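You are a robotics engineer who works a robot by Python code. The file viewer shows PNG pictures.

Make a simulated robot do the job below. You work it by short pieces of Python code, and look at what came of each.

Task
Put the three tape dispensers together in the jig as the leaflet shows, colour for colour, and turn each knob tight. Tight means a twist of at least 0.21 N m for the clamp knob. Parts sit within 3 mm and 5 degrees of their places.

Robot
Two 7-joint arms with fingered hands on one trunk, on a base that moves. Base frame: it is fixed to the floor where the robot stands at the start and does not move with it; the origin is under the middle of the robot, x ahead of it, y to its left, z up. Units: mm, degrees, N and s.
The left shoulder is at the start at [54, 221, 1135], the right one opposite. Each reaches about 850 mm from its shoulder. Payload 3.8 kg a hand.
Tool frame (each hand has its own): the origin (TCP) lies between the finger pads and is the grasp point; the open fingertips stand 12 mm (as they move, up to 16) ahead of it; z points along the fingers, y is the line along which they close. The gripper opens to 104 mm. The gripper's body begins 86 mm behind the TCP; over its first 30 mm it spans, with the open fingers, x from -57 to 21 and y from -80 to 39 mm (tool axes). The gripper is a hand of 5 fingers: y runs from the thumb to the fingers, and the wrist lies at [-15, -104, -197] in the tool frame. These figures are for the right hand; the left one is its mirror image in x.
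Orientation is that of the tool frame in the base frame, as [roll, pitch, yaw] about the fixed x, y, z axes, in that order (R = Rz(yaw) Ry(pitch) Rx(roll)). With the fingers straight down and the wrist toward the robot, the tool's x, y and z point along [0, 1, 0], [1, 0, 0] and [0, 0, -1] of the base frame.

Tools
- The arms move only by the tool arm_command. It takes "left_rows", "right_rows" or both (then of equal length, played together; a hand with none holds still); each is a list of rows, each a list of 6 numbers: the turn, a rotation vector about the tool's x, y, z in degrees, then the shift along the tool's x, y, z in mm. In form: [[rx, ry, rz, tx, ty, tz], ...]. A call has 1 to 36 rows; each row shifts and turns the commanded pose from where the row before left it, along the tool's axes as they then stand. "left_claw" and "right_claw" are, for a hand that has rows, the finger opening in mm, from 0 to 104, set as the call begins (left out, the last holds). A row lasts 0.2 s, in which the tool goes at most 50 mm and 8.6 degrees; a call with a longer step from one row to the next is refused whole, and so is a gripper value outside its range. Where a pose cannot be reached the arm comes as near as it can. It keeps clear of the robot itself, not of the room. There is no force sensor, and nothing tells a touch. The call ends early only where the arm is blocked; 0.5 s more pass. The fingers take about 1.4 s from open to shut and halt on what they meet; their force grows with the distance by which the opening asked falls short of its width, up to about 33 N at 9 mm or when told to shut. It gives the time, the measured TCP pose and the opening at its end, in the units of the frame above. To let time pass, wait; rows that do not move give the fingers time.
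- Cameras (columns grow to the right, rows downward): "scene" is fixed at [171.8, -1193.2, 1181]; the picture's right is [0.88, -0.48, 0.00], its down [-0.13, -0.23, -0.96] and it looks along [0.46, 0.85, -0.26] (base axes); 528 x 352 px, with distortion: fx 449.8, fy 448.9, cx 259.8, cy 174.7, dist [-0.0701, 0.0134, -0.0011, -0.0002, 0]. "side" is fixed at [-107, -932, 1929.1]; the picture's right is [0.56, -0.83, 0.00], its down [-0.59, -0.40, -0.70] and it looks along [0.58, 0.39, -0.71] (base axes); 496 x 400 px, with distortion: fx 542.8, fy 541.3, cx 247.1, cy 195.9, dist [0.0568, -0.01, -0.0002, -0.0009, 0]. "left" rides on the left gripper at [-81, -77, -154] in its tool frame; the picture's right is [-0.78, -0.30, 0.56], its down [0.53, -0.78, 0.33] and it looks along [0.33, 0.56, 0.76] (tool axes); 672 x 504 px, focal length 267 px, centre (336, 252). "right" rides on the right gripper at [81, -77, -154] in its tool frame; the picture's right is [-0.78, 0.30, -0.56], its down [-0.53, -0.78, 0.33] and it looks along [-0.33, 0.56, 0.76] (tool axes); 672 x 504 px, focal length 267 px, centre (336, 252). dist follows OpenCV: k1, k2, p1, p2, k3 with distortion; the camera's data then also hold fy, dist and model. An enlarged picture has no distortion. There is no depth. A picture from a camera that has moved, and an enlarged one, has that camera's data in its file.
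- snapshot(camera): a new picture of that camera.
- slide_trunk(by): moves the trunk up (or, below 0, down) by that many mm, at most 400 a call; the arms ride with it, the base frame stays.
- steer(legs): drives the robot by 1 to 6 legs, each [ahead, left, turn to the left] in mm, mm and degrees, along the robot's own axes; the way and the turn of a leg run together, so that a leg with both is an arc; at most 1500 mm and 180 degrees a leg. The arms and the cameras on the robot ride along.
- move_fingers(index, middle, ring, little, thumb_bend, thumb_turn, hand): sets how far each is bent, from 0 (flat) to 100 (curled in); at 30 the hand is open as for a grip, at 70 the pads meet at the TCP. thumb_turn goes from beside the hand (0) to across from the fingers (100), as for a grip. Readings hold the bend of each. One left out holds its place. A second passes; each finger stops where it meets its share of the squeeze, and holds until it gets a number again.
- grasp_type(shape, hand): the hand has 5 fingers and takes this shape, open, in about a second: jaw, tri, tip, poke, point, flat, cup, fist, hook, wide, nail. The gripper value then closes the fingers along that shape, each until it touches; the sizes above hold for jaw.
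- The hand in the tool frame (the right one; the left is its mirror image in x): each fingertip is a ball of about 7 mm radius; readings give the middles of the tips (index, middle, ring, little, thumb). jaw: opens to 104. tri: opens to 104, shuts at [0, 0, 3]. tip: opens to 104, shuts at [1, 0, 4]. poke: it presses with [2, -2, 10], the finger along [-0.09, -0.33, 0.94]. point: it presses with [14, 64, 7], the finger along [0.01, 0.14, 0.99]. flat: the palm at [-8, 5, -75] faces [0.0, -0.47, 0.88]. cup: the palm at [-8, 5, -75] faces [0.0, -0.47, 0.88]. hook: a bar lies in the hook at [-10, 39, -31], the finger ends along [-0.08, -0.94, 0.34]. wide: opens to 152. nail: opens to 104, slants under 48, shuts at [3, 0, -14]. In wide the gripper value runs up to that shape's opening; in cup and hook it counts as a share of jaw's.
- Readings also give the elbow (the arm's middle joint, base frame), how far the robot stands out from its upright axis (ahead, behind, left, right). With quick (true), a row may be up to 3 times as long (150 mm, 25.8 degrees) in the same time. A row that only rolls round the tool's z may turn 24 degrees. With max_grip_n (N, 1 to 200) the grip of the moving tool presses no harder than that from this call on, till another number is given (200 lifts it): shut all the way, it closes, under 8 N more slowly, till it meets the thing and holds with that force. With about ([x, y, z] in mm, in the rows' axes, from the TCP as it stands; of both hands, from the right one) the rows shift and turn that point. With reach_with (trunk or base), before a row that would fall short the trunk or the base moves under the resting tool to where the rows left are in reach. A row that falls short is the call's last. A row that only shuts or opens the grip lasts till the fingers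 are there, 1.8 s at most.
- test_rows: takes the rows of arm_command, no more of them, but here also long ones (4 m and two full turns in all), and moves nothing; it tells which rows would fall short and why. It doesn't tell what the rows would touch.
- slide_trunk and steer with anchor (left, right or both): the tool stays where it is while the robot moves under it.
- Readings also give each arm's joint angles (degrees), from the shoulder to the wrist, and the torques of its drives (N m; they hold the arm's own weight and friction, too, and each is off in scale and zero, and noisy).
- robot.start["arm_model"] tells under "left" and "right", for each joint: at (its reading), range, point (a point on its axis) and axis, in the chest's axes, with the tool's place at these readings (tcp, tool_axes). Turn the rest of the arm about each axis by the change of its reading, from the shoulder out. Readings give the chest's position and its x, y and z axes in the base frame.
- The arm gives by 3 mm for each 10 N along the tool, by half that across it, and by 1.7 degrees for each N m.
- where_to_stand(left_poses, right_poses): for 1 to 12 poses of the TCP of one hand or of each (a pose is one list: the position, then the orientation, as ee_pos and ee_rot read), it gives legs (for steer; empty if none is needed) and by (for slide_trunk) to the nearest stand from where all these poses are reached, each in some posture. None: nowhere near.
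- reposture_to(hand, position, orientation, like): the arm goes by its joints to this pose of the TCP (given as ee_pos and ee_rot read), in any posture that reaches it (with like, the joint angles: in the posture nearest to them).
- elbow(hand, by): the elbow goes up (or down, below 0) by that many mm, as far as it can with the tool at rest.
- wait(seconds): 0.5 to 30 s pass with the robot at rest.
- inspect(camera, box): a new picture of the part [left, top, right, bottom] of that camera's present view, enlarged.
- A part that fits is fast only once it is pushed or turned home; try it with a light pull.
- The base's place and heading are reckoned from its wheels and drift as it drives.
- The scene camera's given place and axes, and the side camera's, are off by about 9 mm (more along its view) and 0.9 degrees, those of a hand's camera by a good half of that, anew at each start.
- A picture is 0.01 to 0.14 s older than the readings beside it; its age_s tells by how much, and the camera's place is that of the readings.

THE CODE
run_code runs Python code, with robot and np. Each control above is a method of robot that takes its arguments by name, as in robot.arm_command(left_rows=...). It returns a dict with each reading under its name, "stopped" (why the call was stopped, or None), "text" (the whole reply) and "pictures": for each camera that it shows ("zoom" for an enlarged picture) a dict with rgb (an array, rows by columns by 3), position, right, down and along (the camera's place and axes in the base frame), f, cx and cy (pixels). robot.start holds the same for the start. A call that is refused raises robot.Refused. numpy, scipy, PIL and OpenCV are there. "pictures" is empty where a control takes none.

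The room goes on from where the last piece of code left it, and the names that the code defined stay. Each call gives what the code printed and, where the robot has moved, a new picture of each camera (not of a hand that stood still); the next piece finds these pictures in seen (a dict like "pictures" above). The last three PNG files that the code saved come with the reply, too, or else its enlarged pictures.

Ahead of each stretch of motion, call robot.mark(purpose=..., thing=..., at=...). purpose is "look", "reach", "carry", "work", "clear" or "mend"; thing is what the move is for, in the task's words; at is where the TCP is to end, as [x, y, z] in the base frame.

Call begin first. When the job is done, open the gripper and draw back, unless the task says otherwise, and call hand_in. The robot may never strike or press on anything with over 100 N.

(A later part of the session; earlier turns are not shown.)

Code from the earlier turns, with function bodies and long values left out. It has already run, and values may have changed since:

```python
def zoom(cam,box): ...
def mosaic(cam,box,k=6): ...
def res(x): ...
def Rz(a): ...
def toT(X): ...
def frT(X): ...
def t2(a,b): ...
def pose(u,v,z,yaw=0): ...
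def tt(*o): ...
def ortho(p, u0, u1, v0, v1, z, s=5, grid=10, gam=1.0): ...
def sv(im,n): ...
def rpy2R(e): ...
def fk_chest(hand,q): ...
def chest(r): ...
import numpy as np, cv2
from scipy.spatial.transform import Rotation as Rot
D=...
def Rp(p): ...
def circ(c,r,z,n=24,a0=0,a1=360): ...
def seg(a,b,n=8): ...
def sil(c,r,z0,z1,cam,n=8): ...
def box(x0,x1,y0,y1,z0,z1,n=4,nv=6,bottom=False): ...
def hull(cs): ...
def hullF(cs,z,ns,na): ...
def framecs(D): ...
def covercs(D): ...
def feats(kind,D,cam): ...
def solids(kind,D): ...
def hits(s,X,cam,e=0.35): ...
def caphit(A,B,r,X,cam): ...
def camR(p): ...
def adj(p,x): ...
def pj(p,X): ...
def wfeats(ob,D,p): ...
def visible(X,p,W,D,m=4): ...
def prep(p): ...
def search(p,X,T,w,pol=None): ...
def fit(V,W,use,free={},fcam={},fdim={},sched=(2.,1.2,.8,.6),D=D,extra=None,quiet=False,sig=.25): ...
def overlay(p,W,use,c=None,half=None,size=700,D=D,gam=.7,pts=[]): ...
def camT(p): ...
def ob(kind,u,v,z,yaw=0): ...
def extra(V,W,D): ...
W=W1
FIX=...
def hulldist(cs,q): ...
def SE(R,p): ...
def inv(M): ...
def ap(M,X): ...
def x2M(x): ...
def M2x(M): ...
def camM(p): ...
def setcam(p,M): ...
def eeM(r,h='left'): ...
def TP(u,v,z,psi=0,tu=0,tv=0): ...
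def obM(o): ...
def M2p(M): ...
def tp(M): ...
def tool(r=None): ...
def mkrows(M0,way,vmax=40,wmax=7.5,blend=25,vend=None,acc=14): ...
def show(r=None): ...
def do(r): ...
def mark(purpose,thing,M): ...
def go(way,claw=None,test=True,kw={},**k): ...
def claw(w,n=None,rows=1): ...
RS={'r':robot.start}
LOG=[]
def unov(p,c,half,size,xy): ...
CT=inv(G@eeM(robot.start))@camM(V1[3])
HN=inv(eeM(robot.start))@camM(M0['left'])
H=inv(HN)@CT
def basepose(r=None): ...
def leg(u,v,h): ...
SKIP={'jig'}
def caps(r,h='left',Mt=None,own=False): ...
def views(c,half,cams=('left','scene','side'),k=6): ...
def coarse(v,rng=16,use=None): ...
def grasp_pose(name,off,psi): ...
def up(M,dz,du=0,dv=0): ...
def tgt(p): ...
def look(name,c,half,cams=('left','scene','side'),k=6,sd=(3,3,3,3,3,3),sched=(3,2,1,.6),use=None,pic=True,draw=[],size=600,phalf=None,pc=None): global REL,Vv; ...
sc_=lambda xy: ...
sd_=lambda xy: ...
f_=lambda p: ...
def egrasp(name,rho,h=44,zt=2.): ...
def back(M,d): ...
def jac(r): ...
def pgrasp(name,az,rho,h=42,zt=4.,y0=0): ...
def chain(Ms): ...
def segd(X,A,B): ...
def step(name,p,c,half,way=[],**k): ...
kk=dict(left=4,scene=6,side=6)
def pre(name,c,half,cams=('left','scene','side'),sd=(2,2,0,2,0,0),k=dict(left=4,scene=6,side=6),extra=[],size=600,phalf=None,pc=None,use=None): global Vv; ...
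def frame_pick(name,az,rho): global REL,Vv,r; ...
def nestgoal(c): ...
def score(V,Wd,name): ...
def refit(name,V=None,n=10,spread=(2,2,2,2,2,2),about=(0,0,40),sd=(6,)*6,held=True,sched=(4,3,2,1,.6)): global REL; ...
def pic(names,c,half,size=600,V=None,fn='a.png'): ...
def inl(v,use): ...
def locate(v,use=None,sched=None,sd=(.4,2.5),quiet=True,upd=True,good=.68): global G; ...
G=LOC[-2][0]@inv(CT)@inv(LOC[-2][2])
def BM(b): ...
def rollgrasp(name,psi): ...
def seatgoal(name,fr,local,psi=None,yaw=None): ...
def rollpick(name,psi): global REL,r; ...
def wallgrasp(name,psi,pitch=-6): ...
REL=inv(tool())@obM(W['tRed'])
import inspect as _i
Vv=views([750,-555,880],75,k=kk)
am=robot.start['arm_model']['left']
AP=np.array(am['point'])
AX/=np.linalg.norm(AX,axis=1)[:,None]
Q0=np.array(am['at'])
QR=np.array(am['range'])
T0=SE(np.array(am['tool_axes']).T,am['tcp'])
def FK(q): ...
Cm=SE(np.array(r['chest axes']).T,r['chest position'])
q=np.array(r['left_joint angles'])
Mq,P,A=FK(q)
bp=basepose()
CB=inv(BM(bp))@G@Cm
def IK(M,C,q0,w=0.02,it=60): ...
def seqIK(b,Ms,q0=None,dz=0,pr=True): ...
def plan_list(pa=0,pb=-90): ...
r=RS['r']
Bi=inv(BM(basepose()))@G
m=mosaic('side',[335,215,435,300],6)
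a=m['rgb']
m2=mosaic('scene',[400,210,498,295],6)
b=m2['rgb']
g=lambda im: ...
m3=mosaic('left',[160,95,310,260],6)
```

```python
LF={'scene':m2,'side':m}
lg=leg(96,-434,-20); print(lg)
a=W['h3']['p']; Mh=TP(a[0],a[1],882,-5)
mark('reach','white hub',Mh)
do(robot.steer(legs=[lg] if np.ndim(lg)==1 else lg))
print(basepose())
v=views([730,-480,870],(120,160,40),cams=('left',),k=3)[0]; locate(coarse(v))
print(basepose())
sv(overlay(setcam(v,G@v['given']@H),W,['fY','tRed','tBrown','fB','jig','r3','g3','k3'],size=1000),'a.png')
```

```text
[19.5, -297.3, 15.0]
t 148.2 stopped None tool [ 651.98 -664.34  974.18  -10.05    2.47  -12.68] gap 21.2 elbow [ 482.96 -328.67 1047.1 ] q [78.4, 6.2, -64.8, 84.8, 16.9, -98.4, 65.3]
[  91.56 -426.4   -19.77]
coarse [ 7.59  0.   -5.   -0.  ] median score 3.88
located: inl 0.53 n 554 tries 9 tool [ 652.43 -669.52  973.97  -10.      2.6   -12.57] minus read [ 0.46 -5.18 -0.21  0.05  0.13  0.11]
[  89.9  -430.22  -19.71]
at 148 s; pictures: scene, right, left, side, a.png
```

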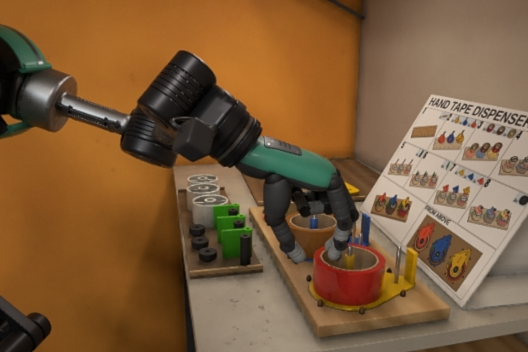

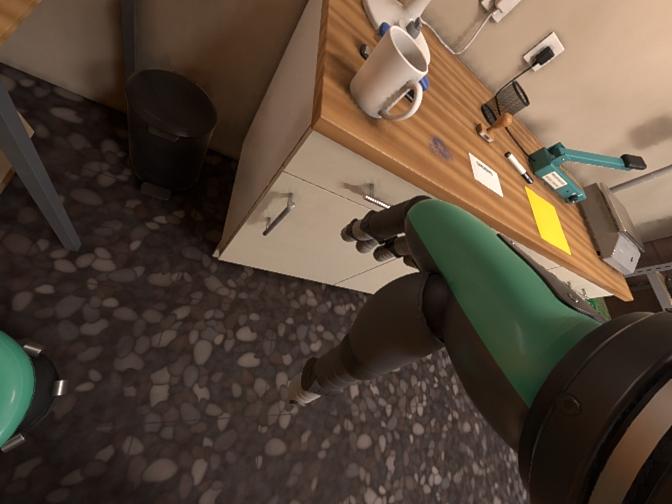

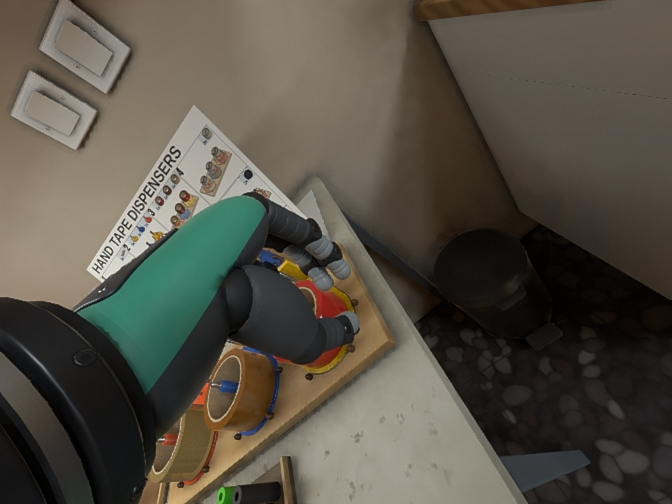

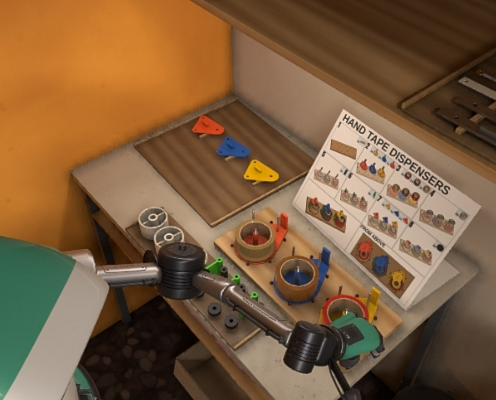

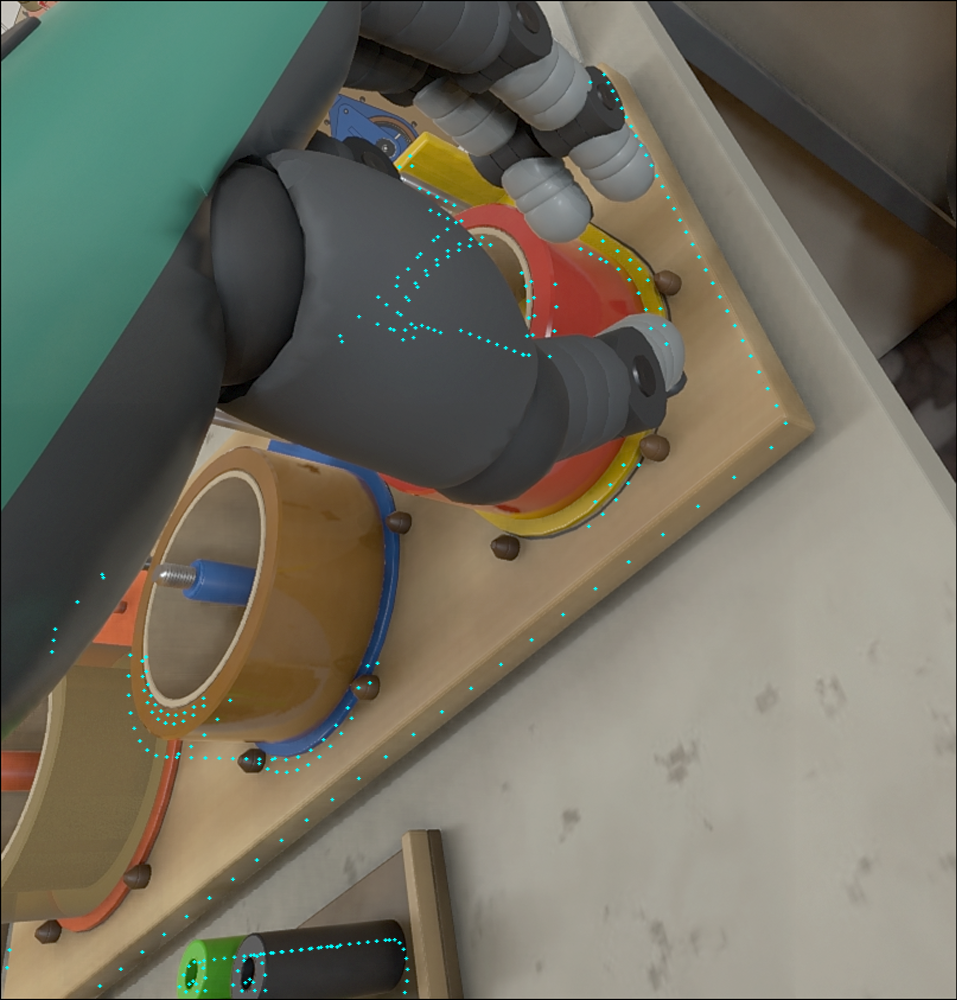

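```python
def reloc(v,cands):
    global G
    G0=G.copy(); best=None; c=tool()[:3,3]
    use=[n for n in W if n not in SKIP]
    for du,dv,da in cands:
        Dm=SE(np.eye(3),c+[du,dv,0])@SE(Rz(da)[:3,:3] if np.shape(Rz(da))[0]>=3 else Rz(da),[0,0,0])@SE(np.eye(3),-c)
        G=Dm@G0; p=setcam(v,G@v['given']@H); p['caps']=caps(RS['r'])
        V2,_,_=fit([p],W,use,fcam={0:(.5,.5,.5,5,5,5)},sched=(4,3,2,1),quiet=True)
        s=np.mean([score(V2,W,n) for n in use if visible(wfeats(W[n],D,V2[0])[0],V2[0],W,D).sum()>15])
        Gn=camM(V2[0])@inv(v['given']@H); print((du,dv,da),'score %.2f'%s,tp(Gn@eeM(RS['r'])))
        if best is None or s>best[0]: best=(s,Gn,V2[0])
    G=best[1]; return best[2]
p=reloc(v,[(-9,0,0),(-9,4,0),(-9,-4,0),(-12,0,1),(-6,0,-1)])
v=views([690,-470,870],(150,180,40),cams=('left',),k=3)[0]; locate(v); print(basepose())
sv(overlay(setcam(v,G@v['given']@H),W,['fY','tRed','tBrown','fB','jig','r3','g3','k3'],size=1000),'a.png')
```

```text
(-9, 0, 0) score 0.54 [ 648.72 -669.34  974.     -9.72    2.65  -12.43]
(-9, 4, 0) score 0.13 [ 644.25 -666.13  973.62  -10.27    2.66  -11.88]
(-9, -4, 0) score 0.56 [ 648.77 -669.39  974.06   -9.7     2.65  -12.42]
(-12, 0, 1) score 0.13 [ 636.65 -670.15  975.06   -9.47    2.7   -13.04]
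(-6, 0, -1) score 0.22 [ 647.23 -667.41  972.93  -10.6     2.28  -13.  ]
located: inl 0.19 n 775 tries 9 tool [ 651.1  -670.95  976.14   -9.66    2.48  -12.38] minus read [ 2.33 -1.57  2.08  0.04 -0.17  0.05]
[  84.19 -438.18  -19.38]
at 148 s; pictures: a.png
```

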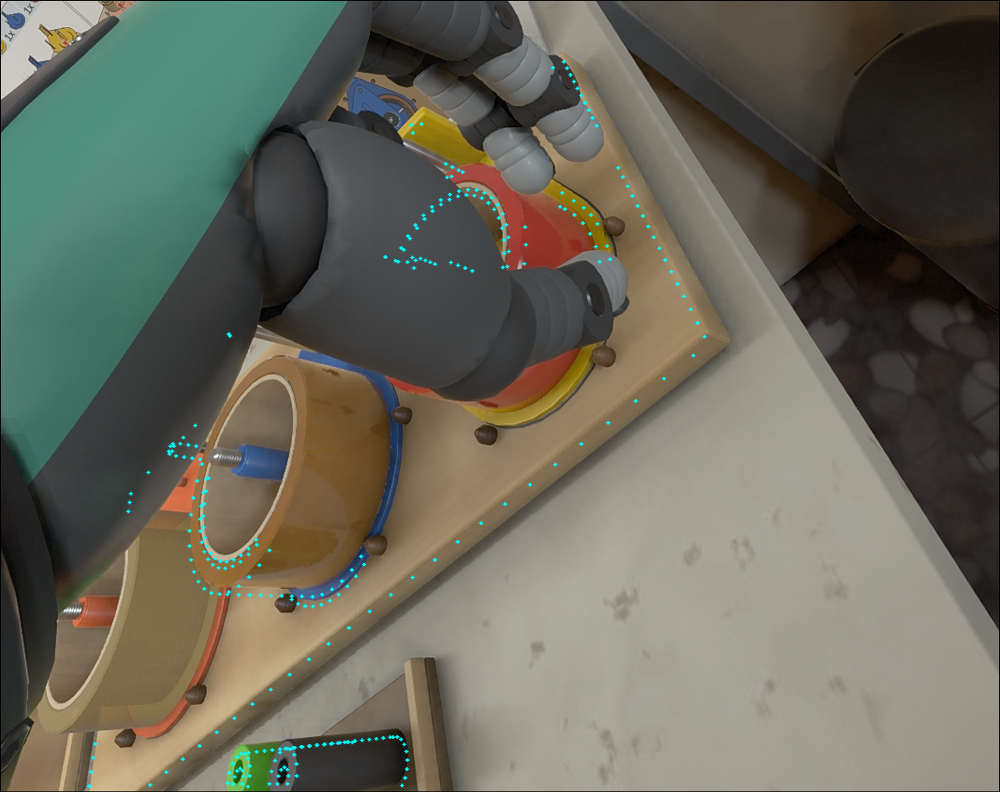

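```python
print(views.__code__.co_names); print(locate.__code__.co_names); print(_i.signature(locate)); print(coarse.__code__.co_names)
print(M2x(inv(CT)@HN@H))
print(M2x(inv(eeM(RS['r'])@CT)@v['given']@H))
G=camM(p)@inv(eeM(RS['r'])@CT); print(tp(tool()))
v=views([690,-470,870],(150,180,40),cams=('left',),k=3)[0]; locate(v); print(basepose())
sv(overlay(setcam(v,tool()@CT),W,['fY','tRed','tBrown','fB','jig','r3','g3','k3'],size=1000),'a.png')
```

```text
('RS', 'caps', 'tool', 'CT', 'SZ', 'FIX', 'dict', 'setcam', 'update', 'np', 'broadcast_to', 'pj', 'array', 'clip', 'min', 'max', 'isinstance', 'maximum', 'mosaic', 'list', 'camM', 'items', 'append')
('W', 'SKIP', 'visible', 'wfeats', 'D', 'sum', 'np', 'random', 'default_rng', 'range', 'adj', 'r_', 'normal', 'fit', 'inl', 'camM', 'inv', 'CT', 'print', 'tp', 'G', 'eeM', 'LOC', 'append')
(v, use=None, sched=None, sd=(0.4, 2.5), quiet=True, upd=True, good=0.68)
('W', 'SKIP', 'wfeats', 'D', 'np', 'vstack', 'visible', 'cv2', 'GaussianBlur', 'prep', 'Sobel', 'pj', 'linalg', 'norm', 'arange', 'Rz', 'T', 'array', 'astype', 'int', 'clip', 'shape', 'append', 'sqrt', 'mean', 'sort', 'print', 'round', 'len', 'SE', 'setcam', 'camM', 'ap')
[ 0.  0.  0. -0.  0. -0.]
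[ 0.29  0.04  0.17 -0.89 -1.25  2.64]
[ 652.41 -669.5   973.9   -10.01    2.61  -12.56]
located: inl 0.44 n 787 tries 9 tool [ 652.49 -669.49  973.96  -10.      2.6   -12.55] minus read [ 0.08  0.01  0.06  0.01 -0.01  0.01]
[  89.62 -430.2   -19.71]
at 148 s; pictures: a.png
```

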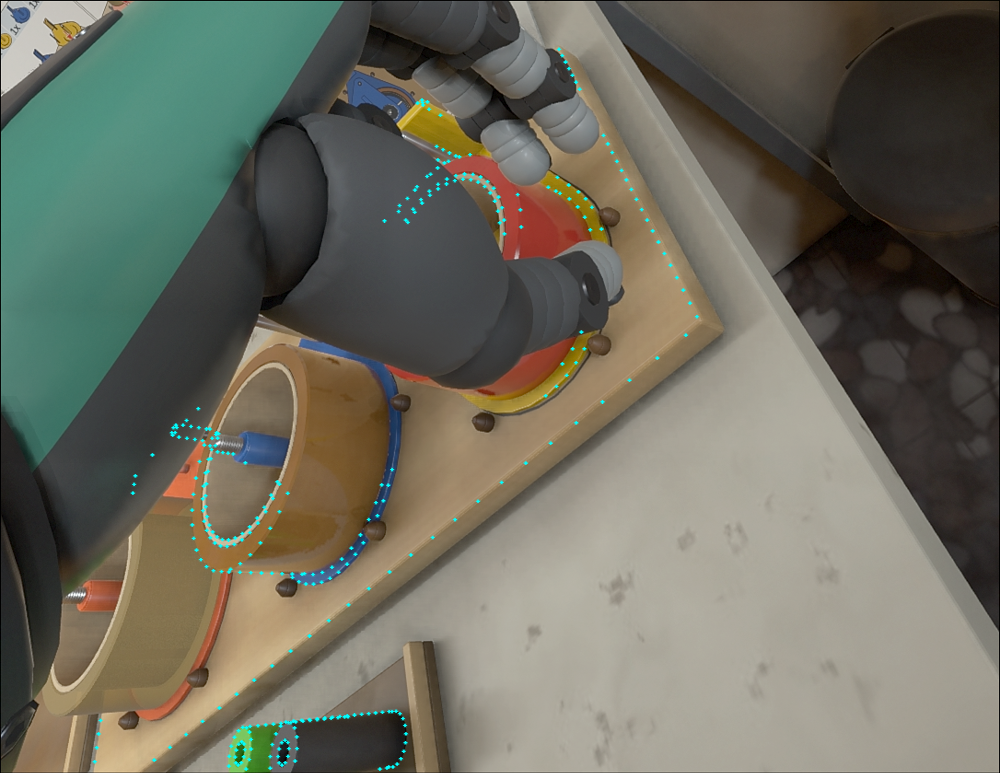

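```python
a=W['h3']['p']; Mh=TP(a[0],a[1],882,-5)
print(chain([up(Mh,55,0,-25),up(Mh,24),Mh,up(Mh,60),TP(743,-562.6,975,-95),TP(743,-562.6,915,-95)]))
go([up(Mh,62,0,-20),up(Mh,25)],claw=94,vmax=48,blend=30)
pre('h3',[a[0],a[1]-10,870],(60,75,35))
print(RS['r']['left_fingertips'])
```

```text
every row is in reach
t 151.5 stopped None tool [ 582.91 -209.94  906.68   -5.21    0.03    0.16] gap 94.7 elbow [ 270.7    26.29 1240.  ] q [41.9, 115.7, -49.6, 139.7, 56.2, -44.5, 68.8]
located: inl 0.90 n 572 tries 1 tool [ 582.55 -208.74  906.64   -5.13    0.01    0.06] minus read [-0.37  1.2  -0.04  0.08 -0.02 -0.11]
 view 0 left n 147 inl 0.85 med 0.08
 view 1 scene n 130 inl 0.73 med 0.10
 view 2 side n 135 inl 0.80 med 0.07
  h3 [ 584.38 -209.9   838.09    0.13    0.      0.  ] sd [0.05 0.05 0.28]
[[-9.2, 53.7, 3.4], [9.8, 53.5, 5.2], [25.1, -7.5, -56.7], [36.0, -7.3, -61.7], [-0.1, -54.2, 3.7]]
at 151 s; pictures: scene, left, side, a.png
```

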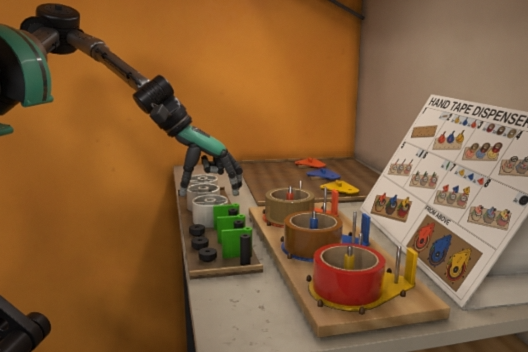

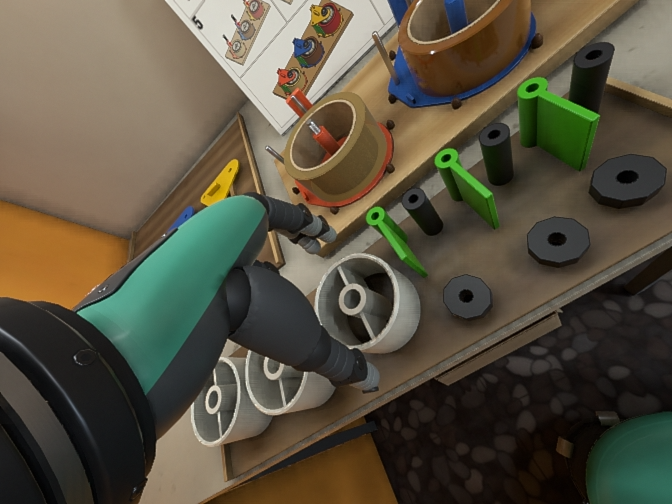

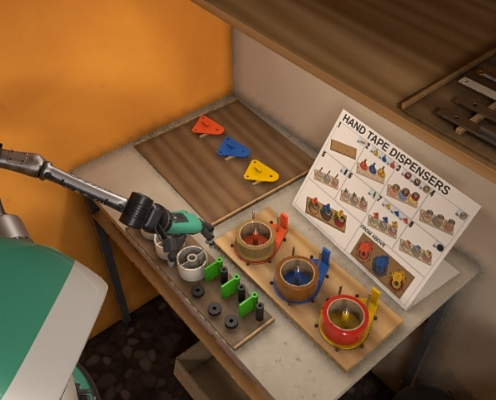

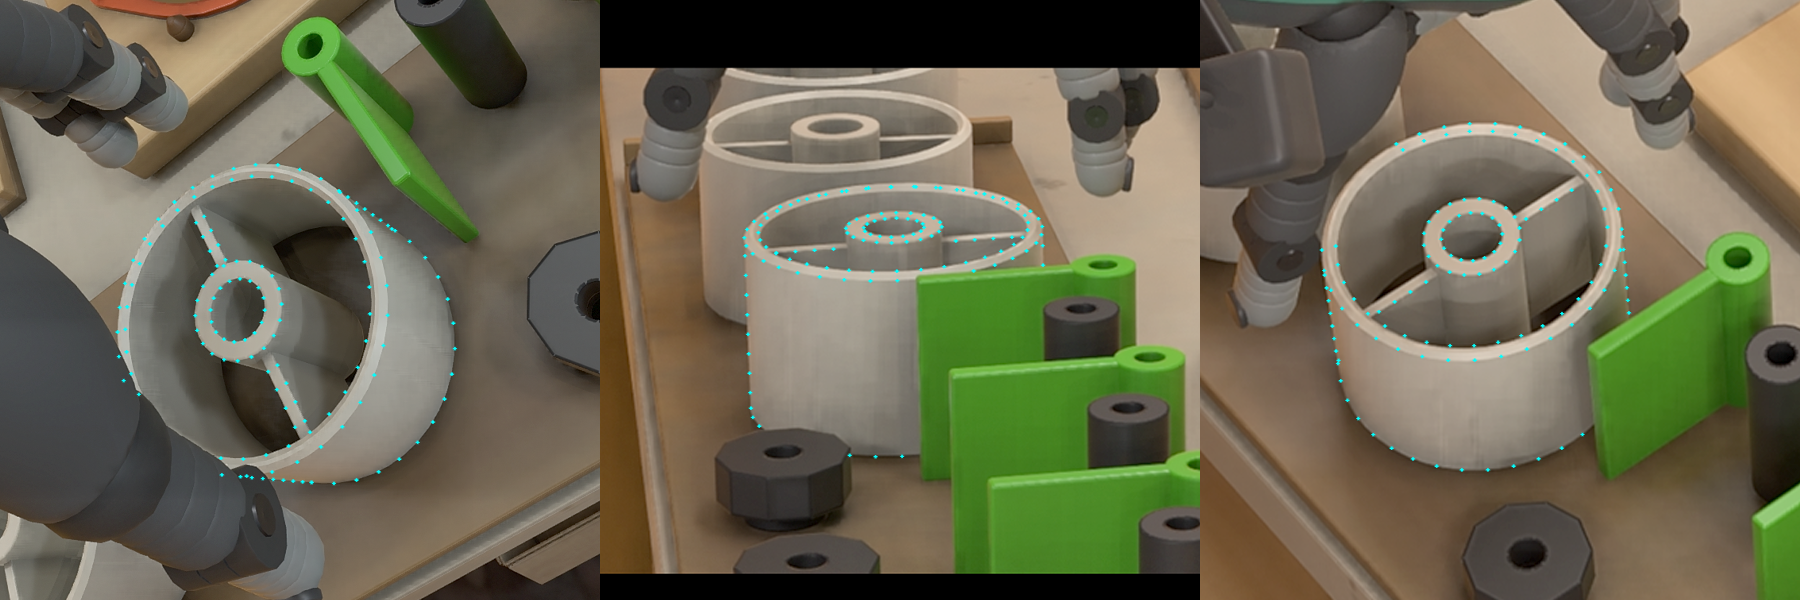

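```python
def hold(name):
    global REL
    REL=inv(tool())@obM(W[name])
a=W['h3']['p']; Mh=TP(a[0],a[1],882.3,-5)
go([Mh],vmax=14,acc=7)
claw(60,10); hold('h3'); print(RS['r']['left_fingertips'])
mark('carry','white hub',TP(743,-562.6,915,-95))
go([up(tool(),16)],vmax=12,acc=6)
look('h3',[a[0],a[1],880],50,k=kk)
print(RS['r']['left_fingertips'],score(Vv,W,'h3'))
```

```text
t 152.5 stopped None tool [ 586.38 -211.91  884.15   -5.13    0.11    0.15] gap 94.7 elbow [ 284.56   32.05 1226.2 ] q [40.2, 112.0, -51.7, 138.3, 50.1, -44.8, 71.8]
t 153.6 stopped None tool [ 586.36 -211.81  884.25   -5.13    0.1     0.05] gap 68.2 elbow [ 284.56   32.05 1226.2 ] q [40.2, 112.0, -51.7, 138.3, 50.1, -44.8, 71.8]
[[-9.5, 39.9, 3.6], [9.1, 41.5, 4.2], [25.2, -7.4, -57.2], [36.0, -7.6, -63.4], [-0.3, -42.4, 2.8]]
t 154.7 stopped None tool [ 584.81 -211.53  900.04   -5.13    0.1     0.05] gap 66.7 elbow [ 275.37   29.22 1237.69] q [41.3, 114.4, -49.9, 139.0, 54.6, -44.7, 69.5]
located: inl 0.96 n 257 tries 1 tool [ 584.78 -209.64  899.36   -5.11    0.12    0.08] minus read [-0.03  1.89 -0.68  0.01  0.02  0.03]
 view 0 left n 111 inl 0.82 med 0.08
 view 1 scene n 127 inl 0.75 med 0.12
 view 2 side n 117 inl 0.74 med 0.09
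  h3 [ 584.45 -209.28  854.54   -4.56    0.29   -0.08] sd [0.12 0.12 0.09 0.66 0.15 0.14]
moved in hand [ 0.27 -0.11 -4.7   1.68 -1.57  1.33]
[[-9.5, 39.0, 3.9], [9.6, 39.9, 4.1], [24.9, -6.9, -65.4], [35.9, -6.1, -69.6], [0.3, -42.6, 2.6]] 0.6678562394663823
at 155 s; pictures: scene, left, side, a.png
```

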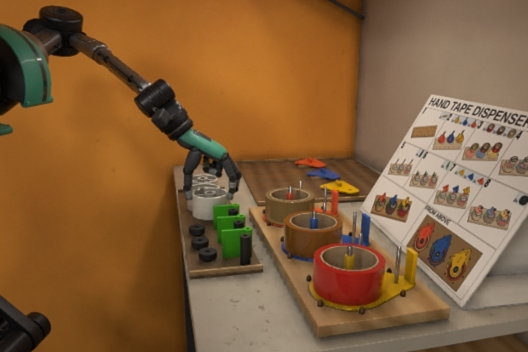

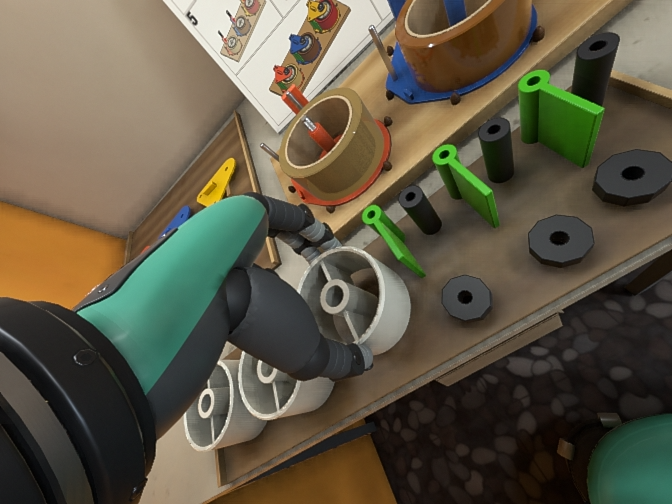

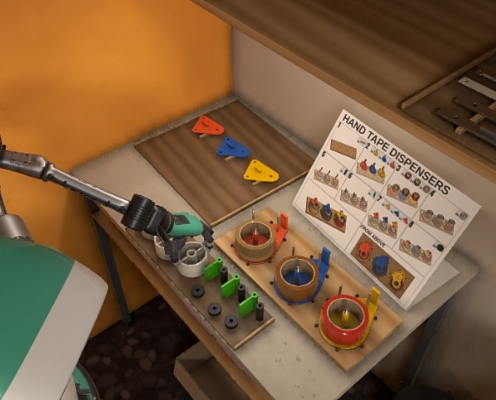

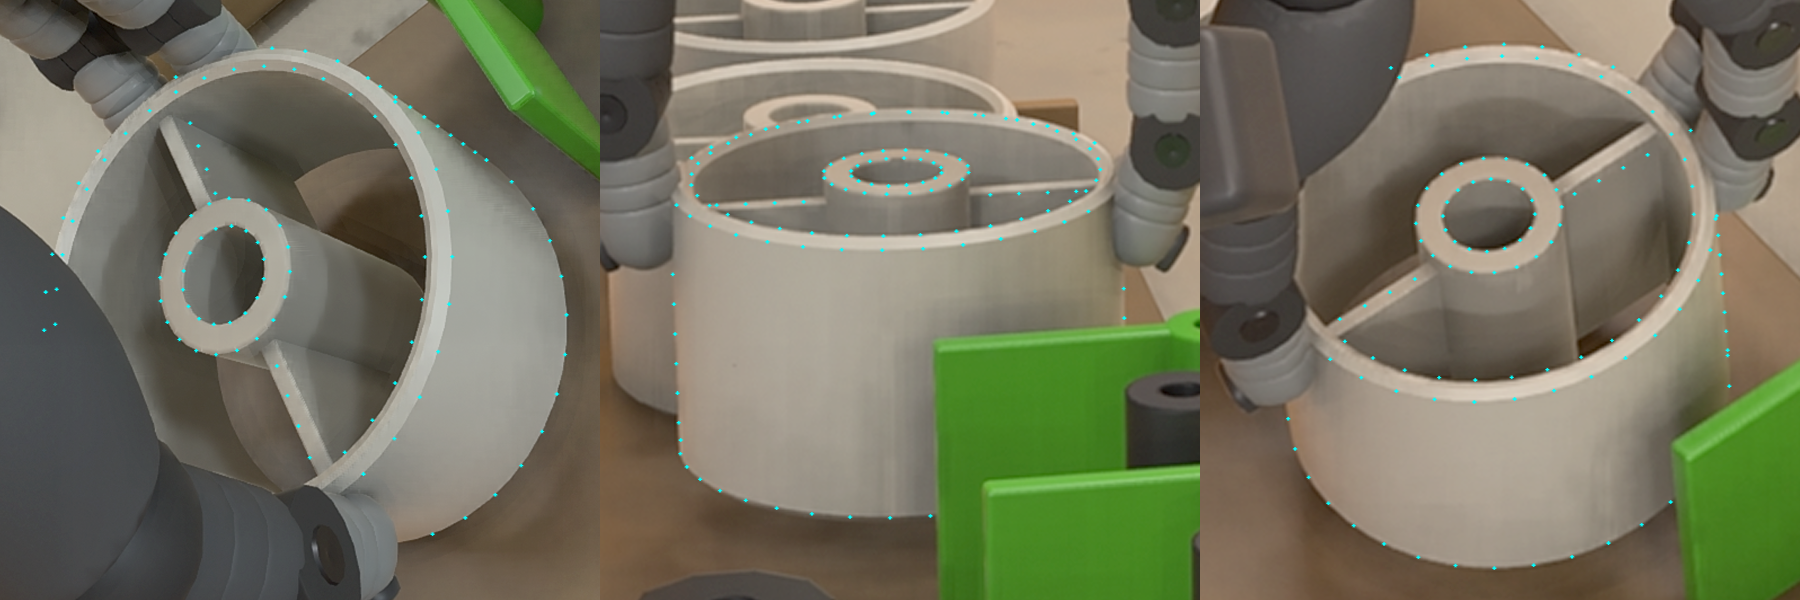

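```python
W['h3']['p'][3]=0.5; hold('h3')
def goal(f,local=(0,0),z=0,yaw=0):
    o=W[f]['p']; c=ap(obM(W[f]),[local[0],local[1],0]); return np.array([c[0],c[1],z,o[3]+yaw,0,0])
p=W['h3']['p'].copy(); g=goal('fY',z=926,yaw=-90)
w1=p.copy(); w1[2]=936; w1[3]=-8; w1[4:]=0
w2=g.copy(); w2[2]=942
sdh=(3,3,3,0,3,3)
step('h3',g,[g[0],g[1],925],(58,58,55),way=[tgt(w1),tgt(w2)],vmax=45,blend=22,k=kk,sd=sdh,draw=['fY'])
print(RS['r']['left_fingertips'],score(Vv,W,'h3'))
```

```text
t 158.6 stopped None tool [ 746.83 -560.07  969.52  -96.61    0.11   -0.02] gap 65.9 elbow [ 502.44 -285.16 1091.03] q [84.3, 14.2, -42.4, 43.4, 78.4, -87.0, -56.5]
located: inl 0.87 n 243 tries 1 tool [ 747.19 -562.28  971.26  -96.65    0.22    0.03] minus read [ 0.36 -2.21  1.74 -0.04  0.11  0.06]
 view 0 left n 113 inl 0.86 med 0.09
 view 1 scene n 92 inl 0.80 med 0.09
 view 2 side n 96 inl 0.81 med 0.09
  h3 [ 747.89 -561.53  926.56  -91.04    0.62   -0.17] sd [0.11 0.13 0.09 0.16 0.15]
moved in hand [ 0.03  0.57 -0.   -0.33  0.45  0.12]
arm: asked [ 158.11 -353.37   71.46  -91.74    0.05    0.08] error [ 4.3   0.73  0.44  0.21  0.05 -0.13]
part error [ 4.86  1.09  0.56  0.21  0.62 -0.17]
torques [18.53, 0.23, 5.42, 4.43, 0.66, 0.43, -0.06]
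[[-9.5, 39.0, 3.9], [9.6, 39.9, 4.1], [25.2, -5.1, -66.6], [36.5, -5.3, -70.7], [0.2, -42.5, 2.5]] 0.7310758955871612
at 159 s; pictures: scene, left, side, a.png
```

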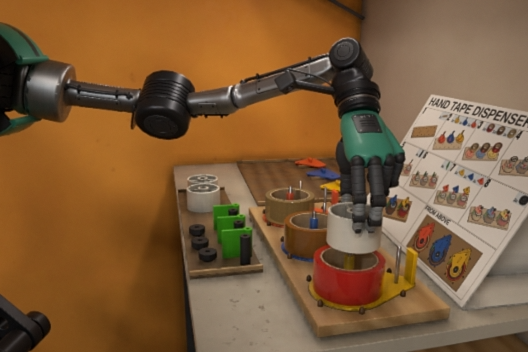

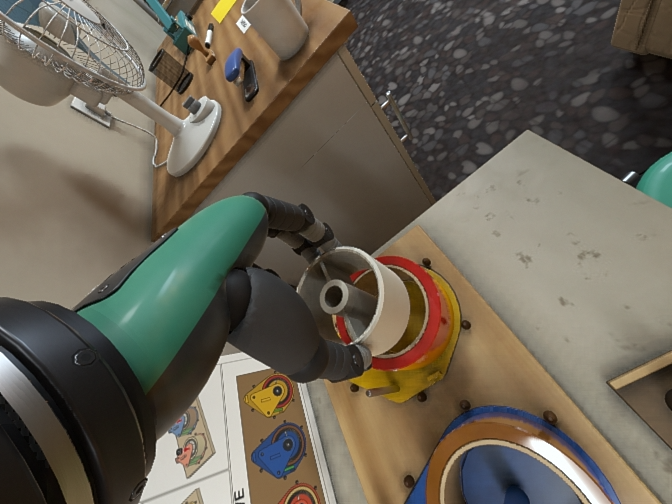

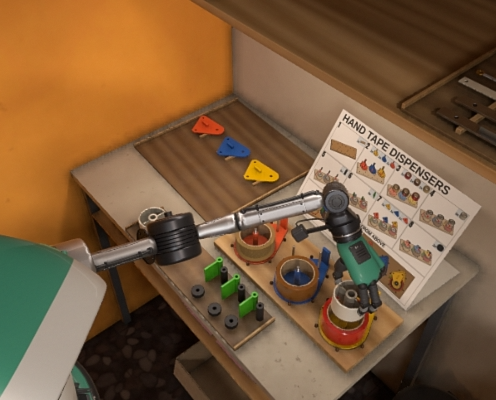

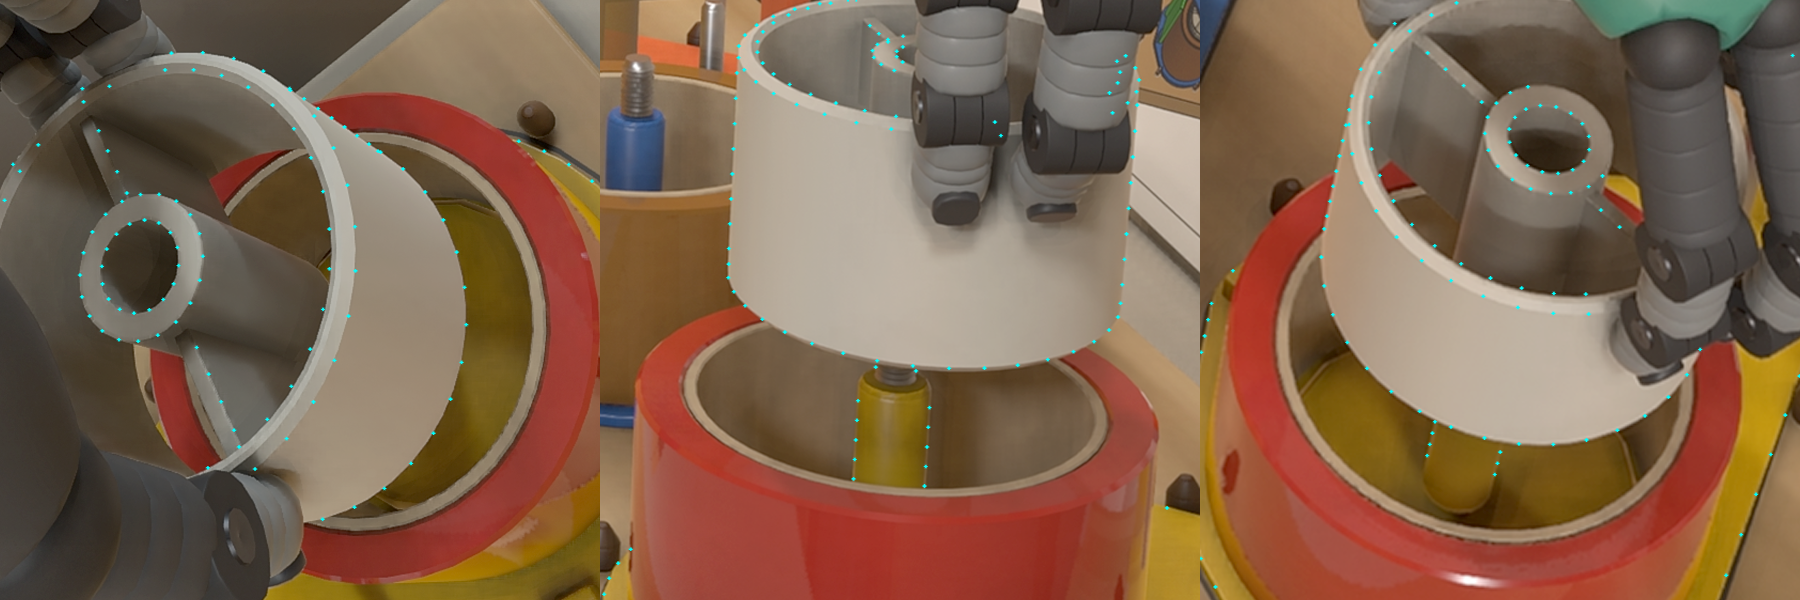

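```python
for y0,rb in((-91,2),(-88,3),(-94,1.5)):
    W2=dict(W);W2['h3']=dict(W['h3'],p=W['h3']['p'].copy());W2['h3']['p'][3]=y0
    fit(Vv,W2,['h3'],free={'h3':(0,0,0,4,0,0)},fdim={'rib':2},D=dict(D,rib=rb),sched=(2,1.2,.8,.6))
V2,W2,_=fit(Vv,W,['fY','tRed'],free={'fY':(2,2,0,2,0,0),'tRed':(2,2,0,0,0,0)}); W['fY']=W2['fY']; W['tRed']=W2['tRed']
g=goal('fY',z=911.5,yaw=-90); g[:2]=(W['fY']['p'][:2]+W['tRed']['p'][:2])/2
w=g.copy(); w[2]=924
step('h3',g,[g[0],g[1],920],(58,58,50),way=[tgt(w)],vmax=10,acc=5,blend=3,k=kk,sd=sdh,draw=['tRed'])
```

```text
view 0 left n 121 inl 0.83 med 0.09
 view 1 scene n 96 inl 0.76 med 0.09
 view 2 side n 102 inl 0.77 med 0.09
  h3 [ 747.89 -561.53  926.56  -92.46    0.62   -0.17] sd [0.42]
   {'rib': 2.41}
 view 0 left n 113 inl 0.86 med 0.09
 view 1 scene n 92 inl 0.79 med 0.08
 view 2 side n 96 inl 0.81 med 0.09
  h3 [ 747.89 -561.53  926.56  -90.61    0.62   -0.17] sd [0.47]
   {'rib': 4.15}
 view 0 left n 120 inl 0.84 med 0.09
 view 1 scene n 97 inl 0.73 med 0.08
 view 2 side n 102 inl 0.81 med 0.09
  h3 [ 747.89 -561.53  926.56  -93.78    0.62   -0.17] sd [0.38]
   {'rib': 1.31}
 view 0 left n 176 inl 0.89 med 0.11
 view 1 scene n 211 inl 0.80 med 0.17
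 view 2 side n 181 inl 0.78 med 0.16
  fY [ 743.04 -562.77  853.16   -1.12    0.      0.  ] sd [0.07 0.08 0.13]
  tRed [ 743.24 -562.02  856.33    0.27    0.18   -0.21] sd [0.05 0.05]
t 159.7 stopped None tool [ 742.64 -563.44  956.46  -96.55   -0.18    0.08] gap 65.9 elbow [ 503.83 -284.92 1080.24] q [81.5, 15.1, -42.1, 46.5, 78.3, -85.7, -55.8]
located: inl 0.91 n 230 tries 1 tool [ 742.65 -563.08  956.43  -96.53   -0.3     0.11] minus read [ 0.02  0.37 -0.03  0.02 -0.13  0.03]
 view 0 left n 114 inl 0.81 med 0.13
 view 1 scene n 90 inl 0.79 med 0.09
 view 2 side n 97 inl 0.77 med 0.11
  h3 [ 743.3  -562.76  911.59  -90.92    0.14   -0.15] sd [0.12 0.13 0.09 0.17 0.16]
moved in hand [ 0.05  0.04  0.    0.02  0.01 -0.14]
arm: asked [ -4.62  -0.38 -15.05  -0.08  -0.62   0.17] error [ 0.08 -0.42  0.23  0.2   0.1  -0.1 ]
part error [ 0.16 -0.36  0.09  0.2   0.14 -0.15]
torques [18.64, -0.4, 5.65, 4.59, 0.67, 0.38, -0.08]
at 160 s; pictures: scene, left, side, a.png
```

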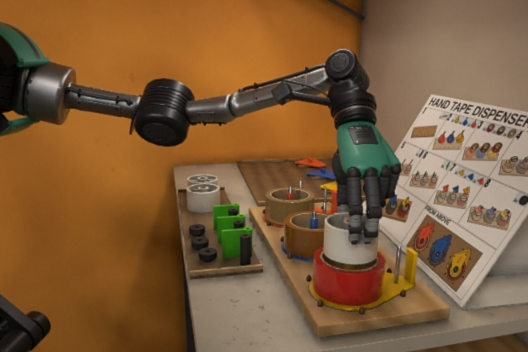

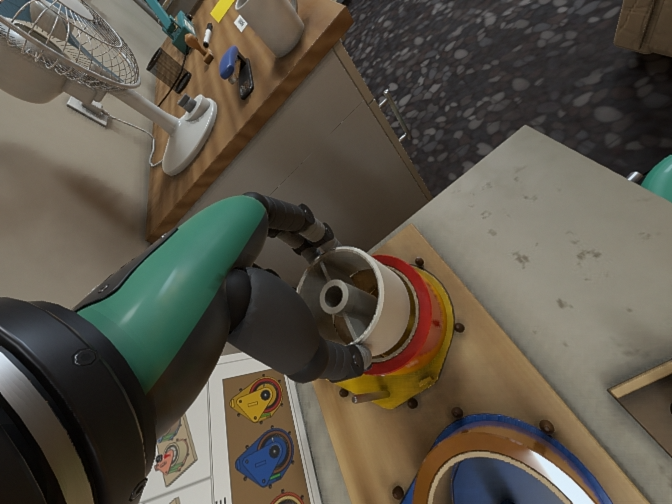

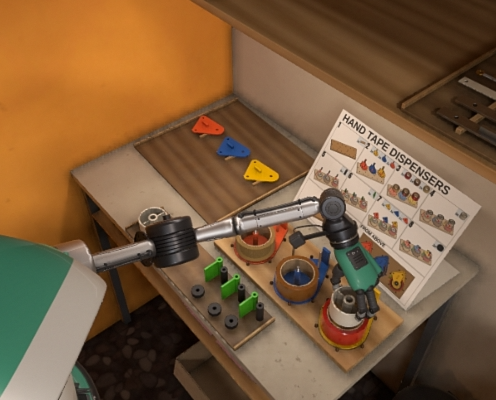

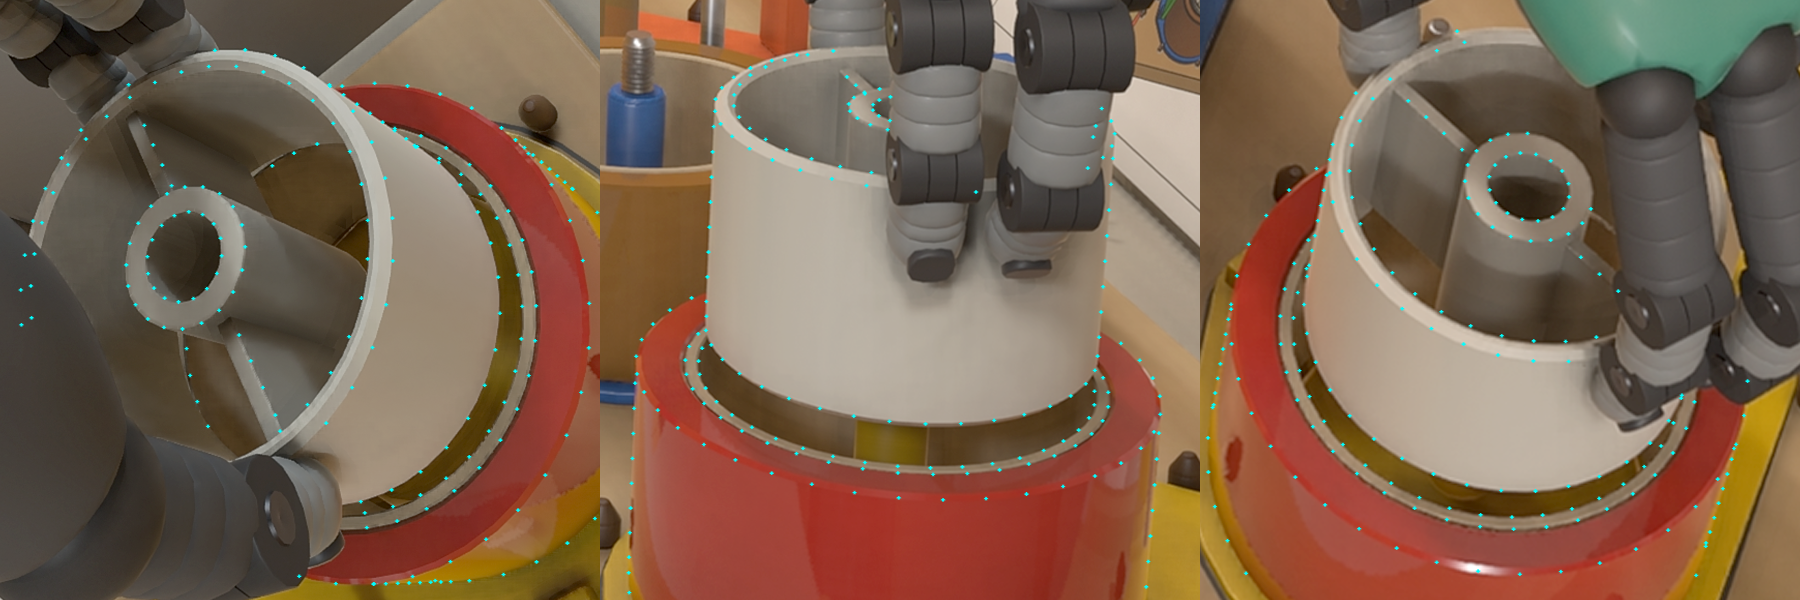

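```python
g[2]=871.5; g[3]=-89
step('h3',g,[g[0],g[1],895],(58,58,35),vmax=10,acc=5,k=kk,sd=sdh,draw=['tRed'])
print(RS['r']['left_fingertips'],score(Vv,W,'h3'))
```

```text
t 161.4 stopped None tool [ 740.96 -563.86  919.13  -95.03   -0.68    0.43] gap 65.7 elbow [ 496.01 -277.12 1062.13] q [78.0, 16.1, -43.4, 48.0, 78.5, -81.8, -55.6]
located: inl 0.90 n 199 tries 1 tool [ 741.92 -563.03  917.48  -94.97   -0.87    0.25] minus read [ 0.96  0.84 -1.66  0.06 -0.2  -0.19]
 view 0 left n 94 inl 0.77 med 0.10
 view 1 scene n 65 inl 0.69 med 0.19
 view 2 side n 78 inl 0.74 med 0.11
  h3 [ 743.21 -563.25  872.3   -89.36   -0.18   -0.6 ] sd [0.24 0.23 0.12 0.26 0.29]
moved in hand [ 0.61  0.24 -0.    0.12  0.77 -0.34]
arm: asked [ -0.04   0.45 -40.09   1.92  -0.15   0.13] error [-0.7  -0.4   1.13 -0.36 -0.43  0.01]
part error [ 0.07 -0.86  0.8  -0.36 -0.18 -0.6 ]
torques [17.1, -0.59, 4.91, 3.5, 0.34, 0.27, -0.14]
[[-9.5, 39.0, 3.9], [9.4, 38.8, 3.5], [25.2, -5.1, -66.6], [36.5, -5.3, -70.7], [0.3, -42.8, 3.3]] 0.6405788236883024
at 161 s; pictures: scene, left, side, a.png
```

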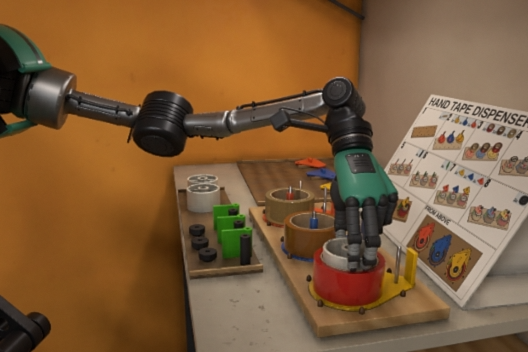

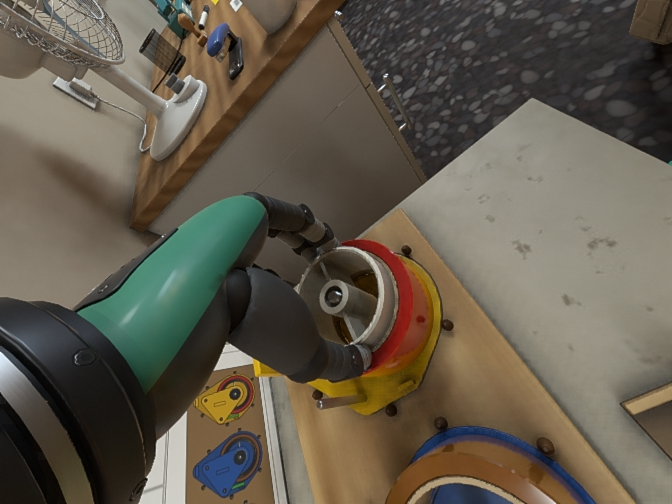

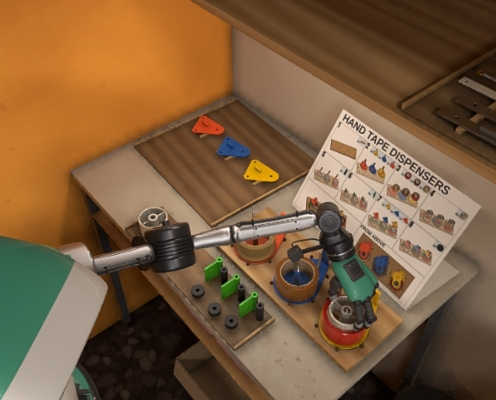

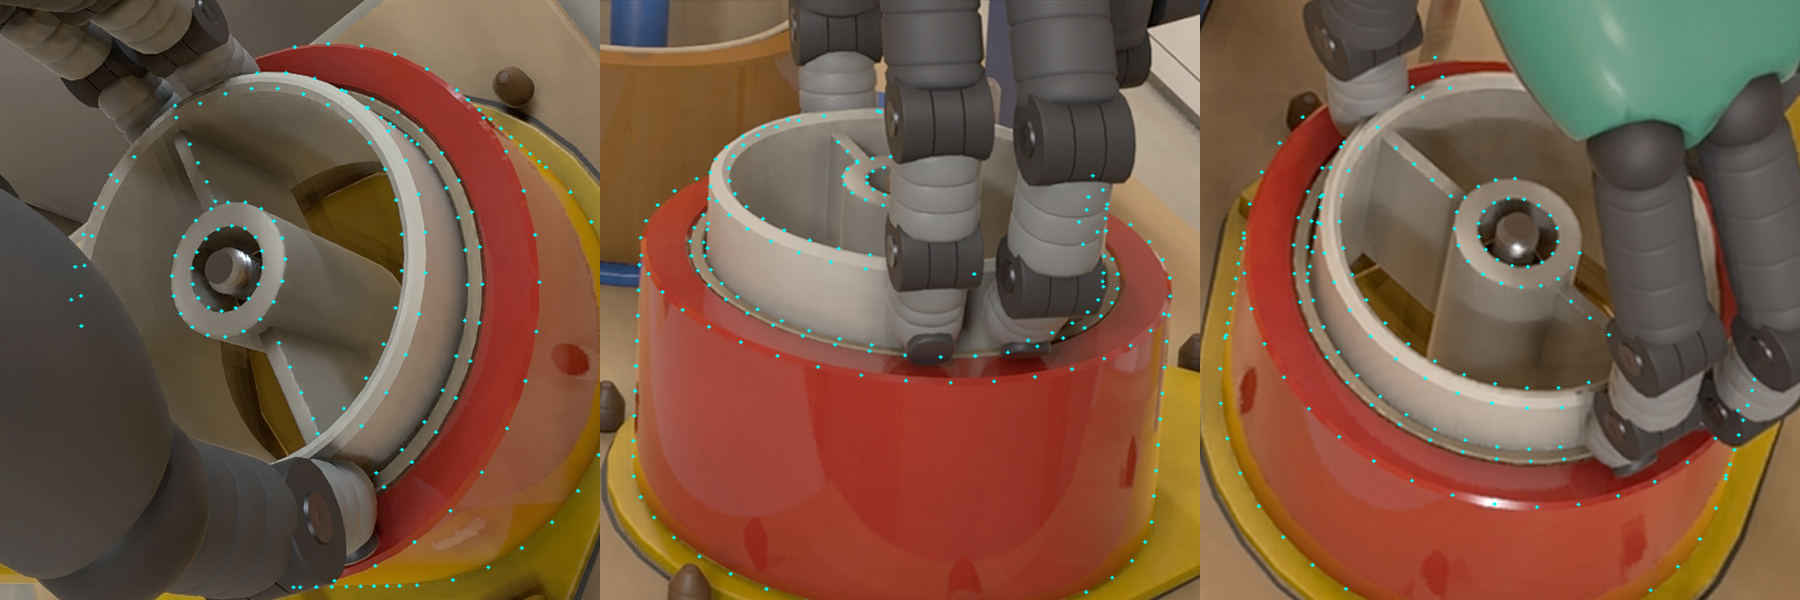

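```python
M0=tool(); mark('clear','white hub',up(M0,55))
claw(79)
W['h3']['p'][2]=859.2; W['h3']['p'][4:]=0; D['rib']=1.8
Vv=views([g[0],g[1],895],(58,58,35),k=kk)
V2,W2,_=fit(Vv,W,['h3'],free={'h3':(1,1,3,3,1,1)},sched=(3,2,1,.6)); W['h3']=W2['h3']; print(score(Vv,W,'h3'))
pic(['h3'],[g[0],g[1],895],58)
assert abs(W['h3']['p'][2]-859.2)<1.5 and score(Vv,W,'h3')>.5
a=W['h2']['p']; Mh=TP(a[0],a[1],882.3,-7)
mark('reach','white hub',Mh)
go([up(M0,48),TP(a[0]+5,a[1]-25,950,-12),up(Mh,23)],claw=94,vmax=48,blend=24)
pre('h2',[a[0],a[1]-10,870],(60,75,35),sd=(2,2,0,0,0,0))
sv(np.hstack([overlay(p,W,['h2'],[a[0],a[1],870],55,size=600) for p in Vv]),'b.png')
```

```text
t 162.9 stopped None tool [ 742.99 -562.41  916.68  -94.97   -0.78    0.24] gap 79.2 elbow [ 496.21 -276.05 1058.68] q [77.9, 16.1, -43.5, 47.9, 78.4, -81.8, -55.7]
 view 0 left n 105 inl 0.52 med 0.18
 view 1 scene n 63 inl 0.65 med 0.16
 view 2 side n 93 inl 0.63 med 0.14
  h3 [ 743.91 -562.32  859.44  -88.49    0.77   -0.65] sd [0.25 0.21 0.12 0.36 0.24 0.29]
0.513871885993462
t 166.7 stopped None tool [ 575.2  -118.84  905.08   -6.77   -0.4    -0.09] gap 93.9 elbow [ 216.37   10.63 1286.23] q [42.8, 130.8, -61.4, 134.3, 69.7, -22.9, 49.0]
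located: inl 0.70 n 200 tries 1 tool [ 574.04 -119.37  907.19   -6.82   -0.36   -0.01] minus read [-1.17 -0.54  2.11 -0.05  0.04  0.07]
 view 0 left n 149 inl 0.77 med 0.08
 view 1 scene n 153 inl 0.71 med 0.15
 view 2 side n 159 inl 0.73 med 0.08
  h2 [ 577.98 -119.78  838.09   -4.02    0.      0.  ] sd [0.05 0.05]
at 167 s; pictures: scene, left, side, a.png, b.png
```

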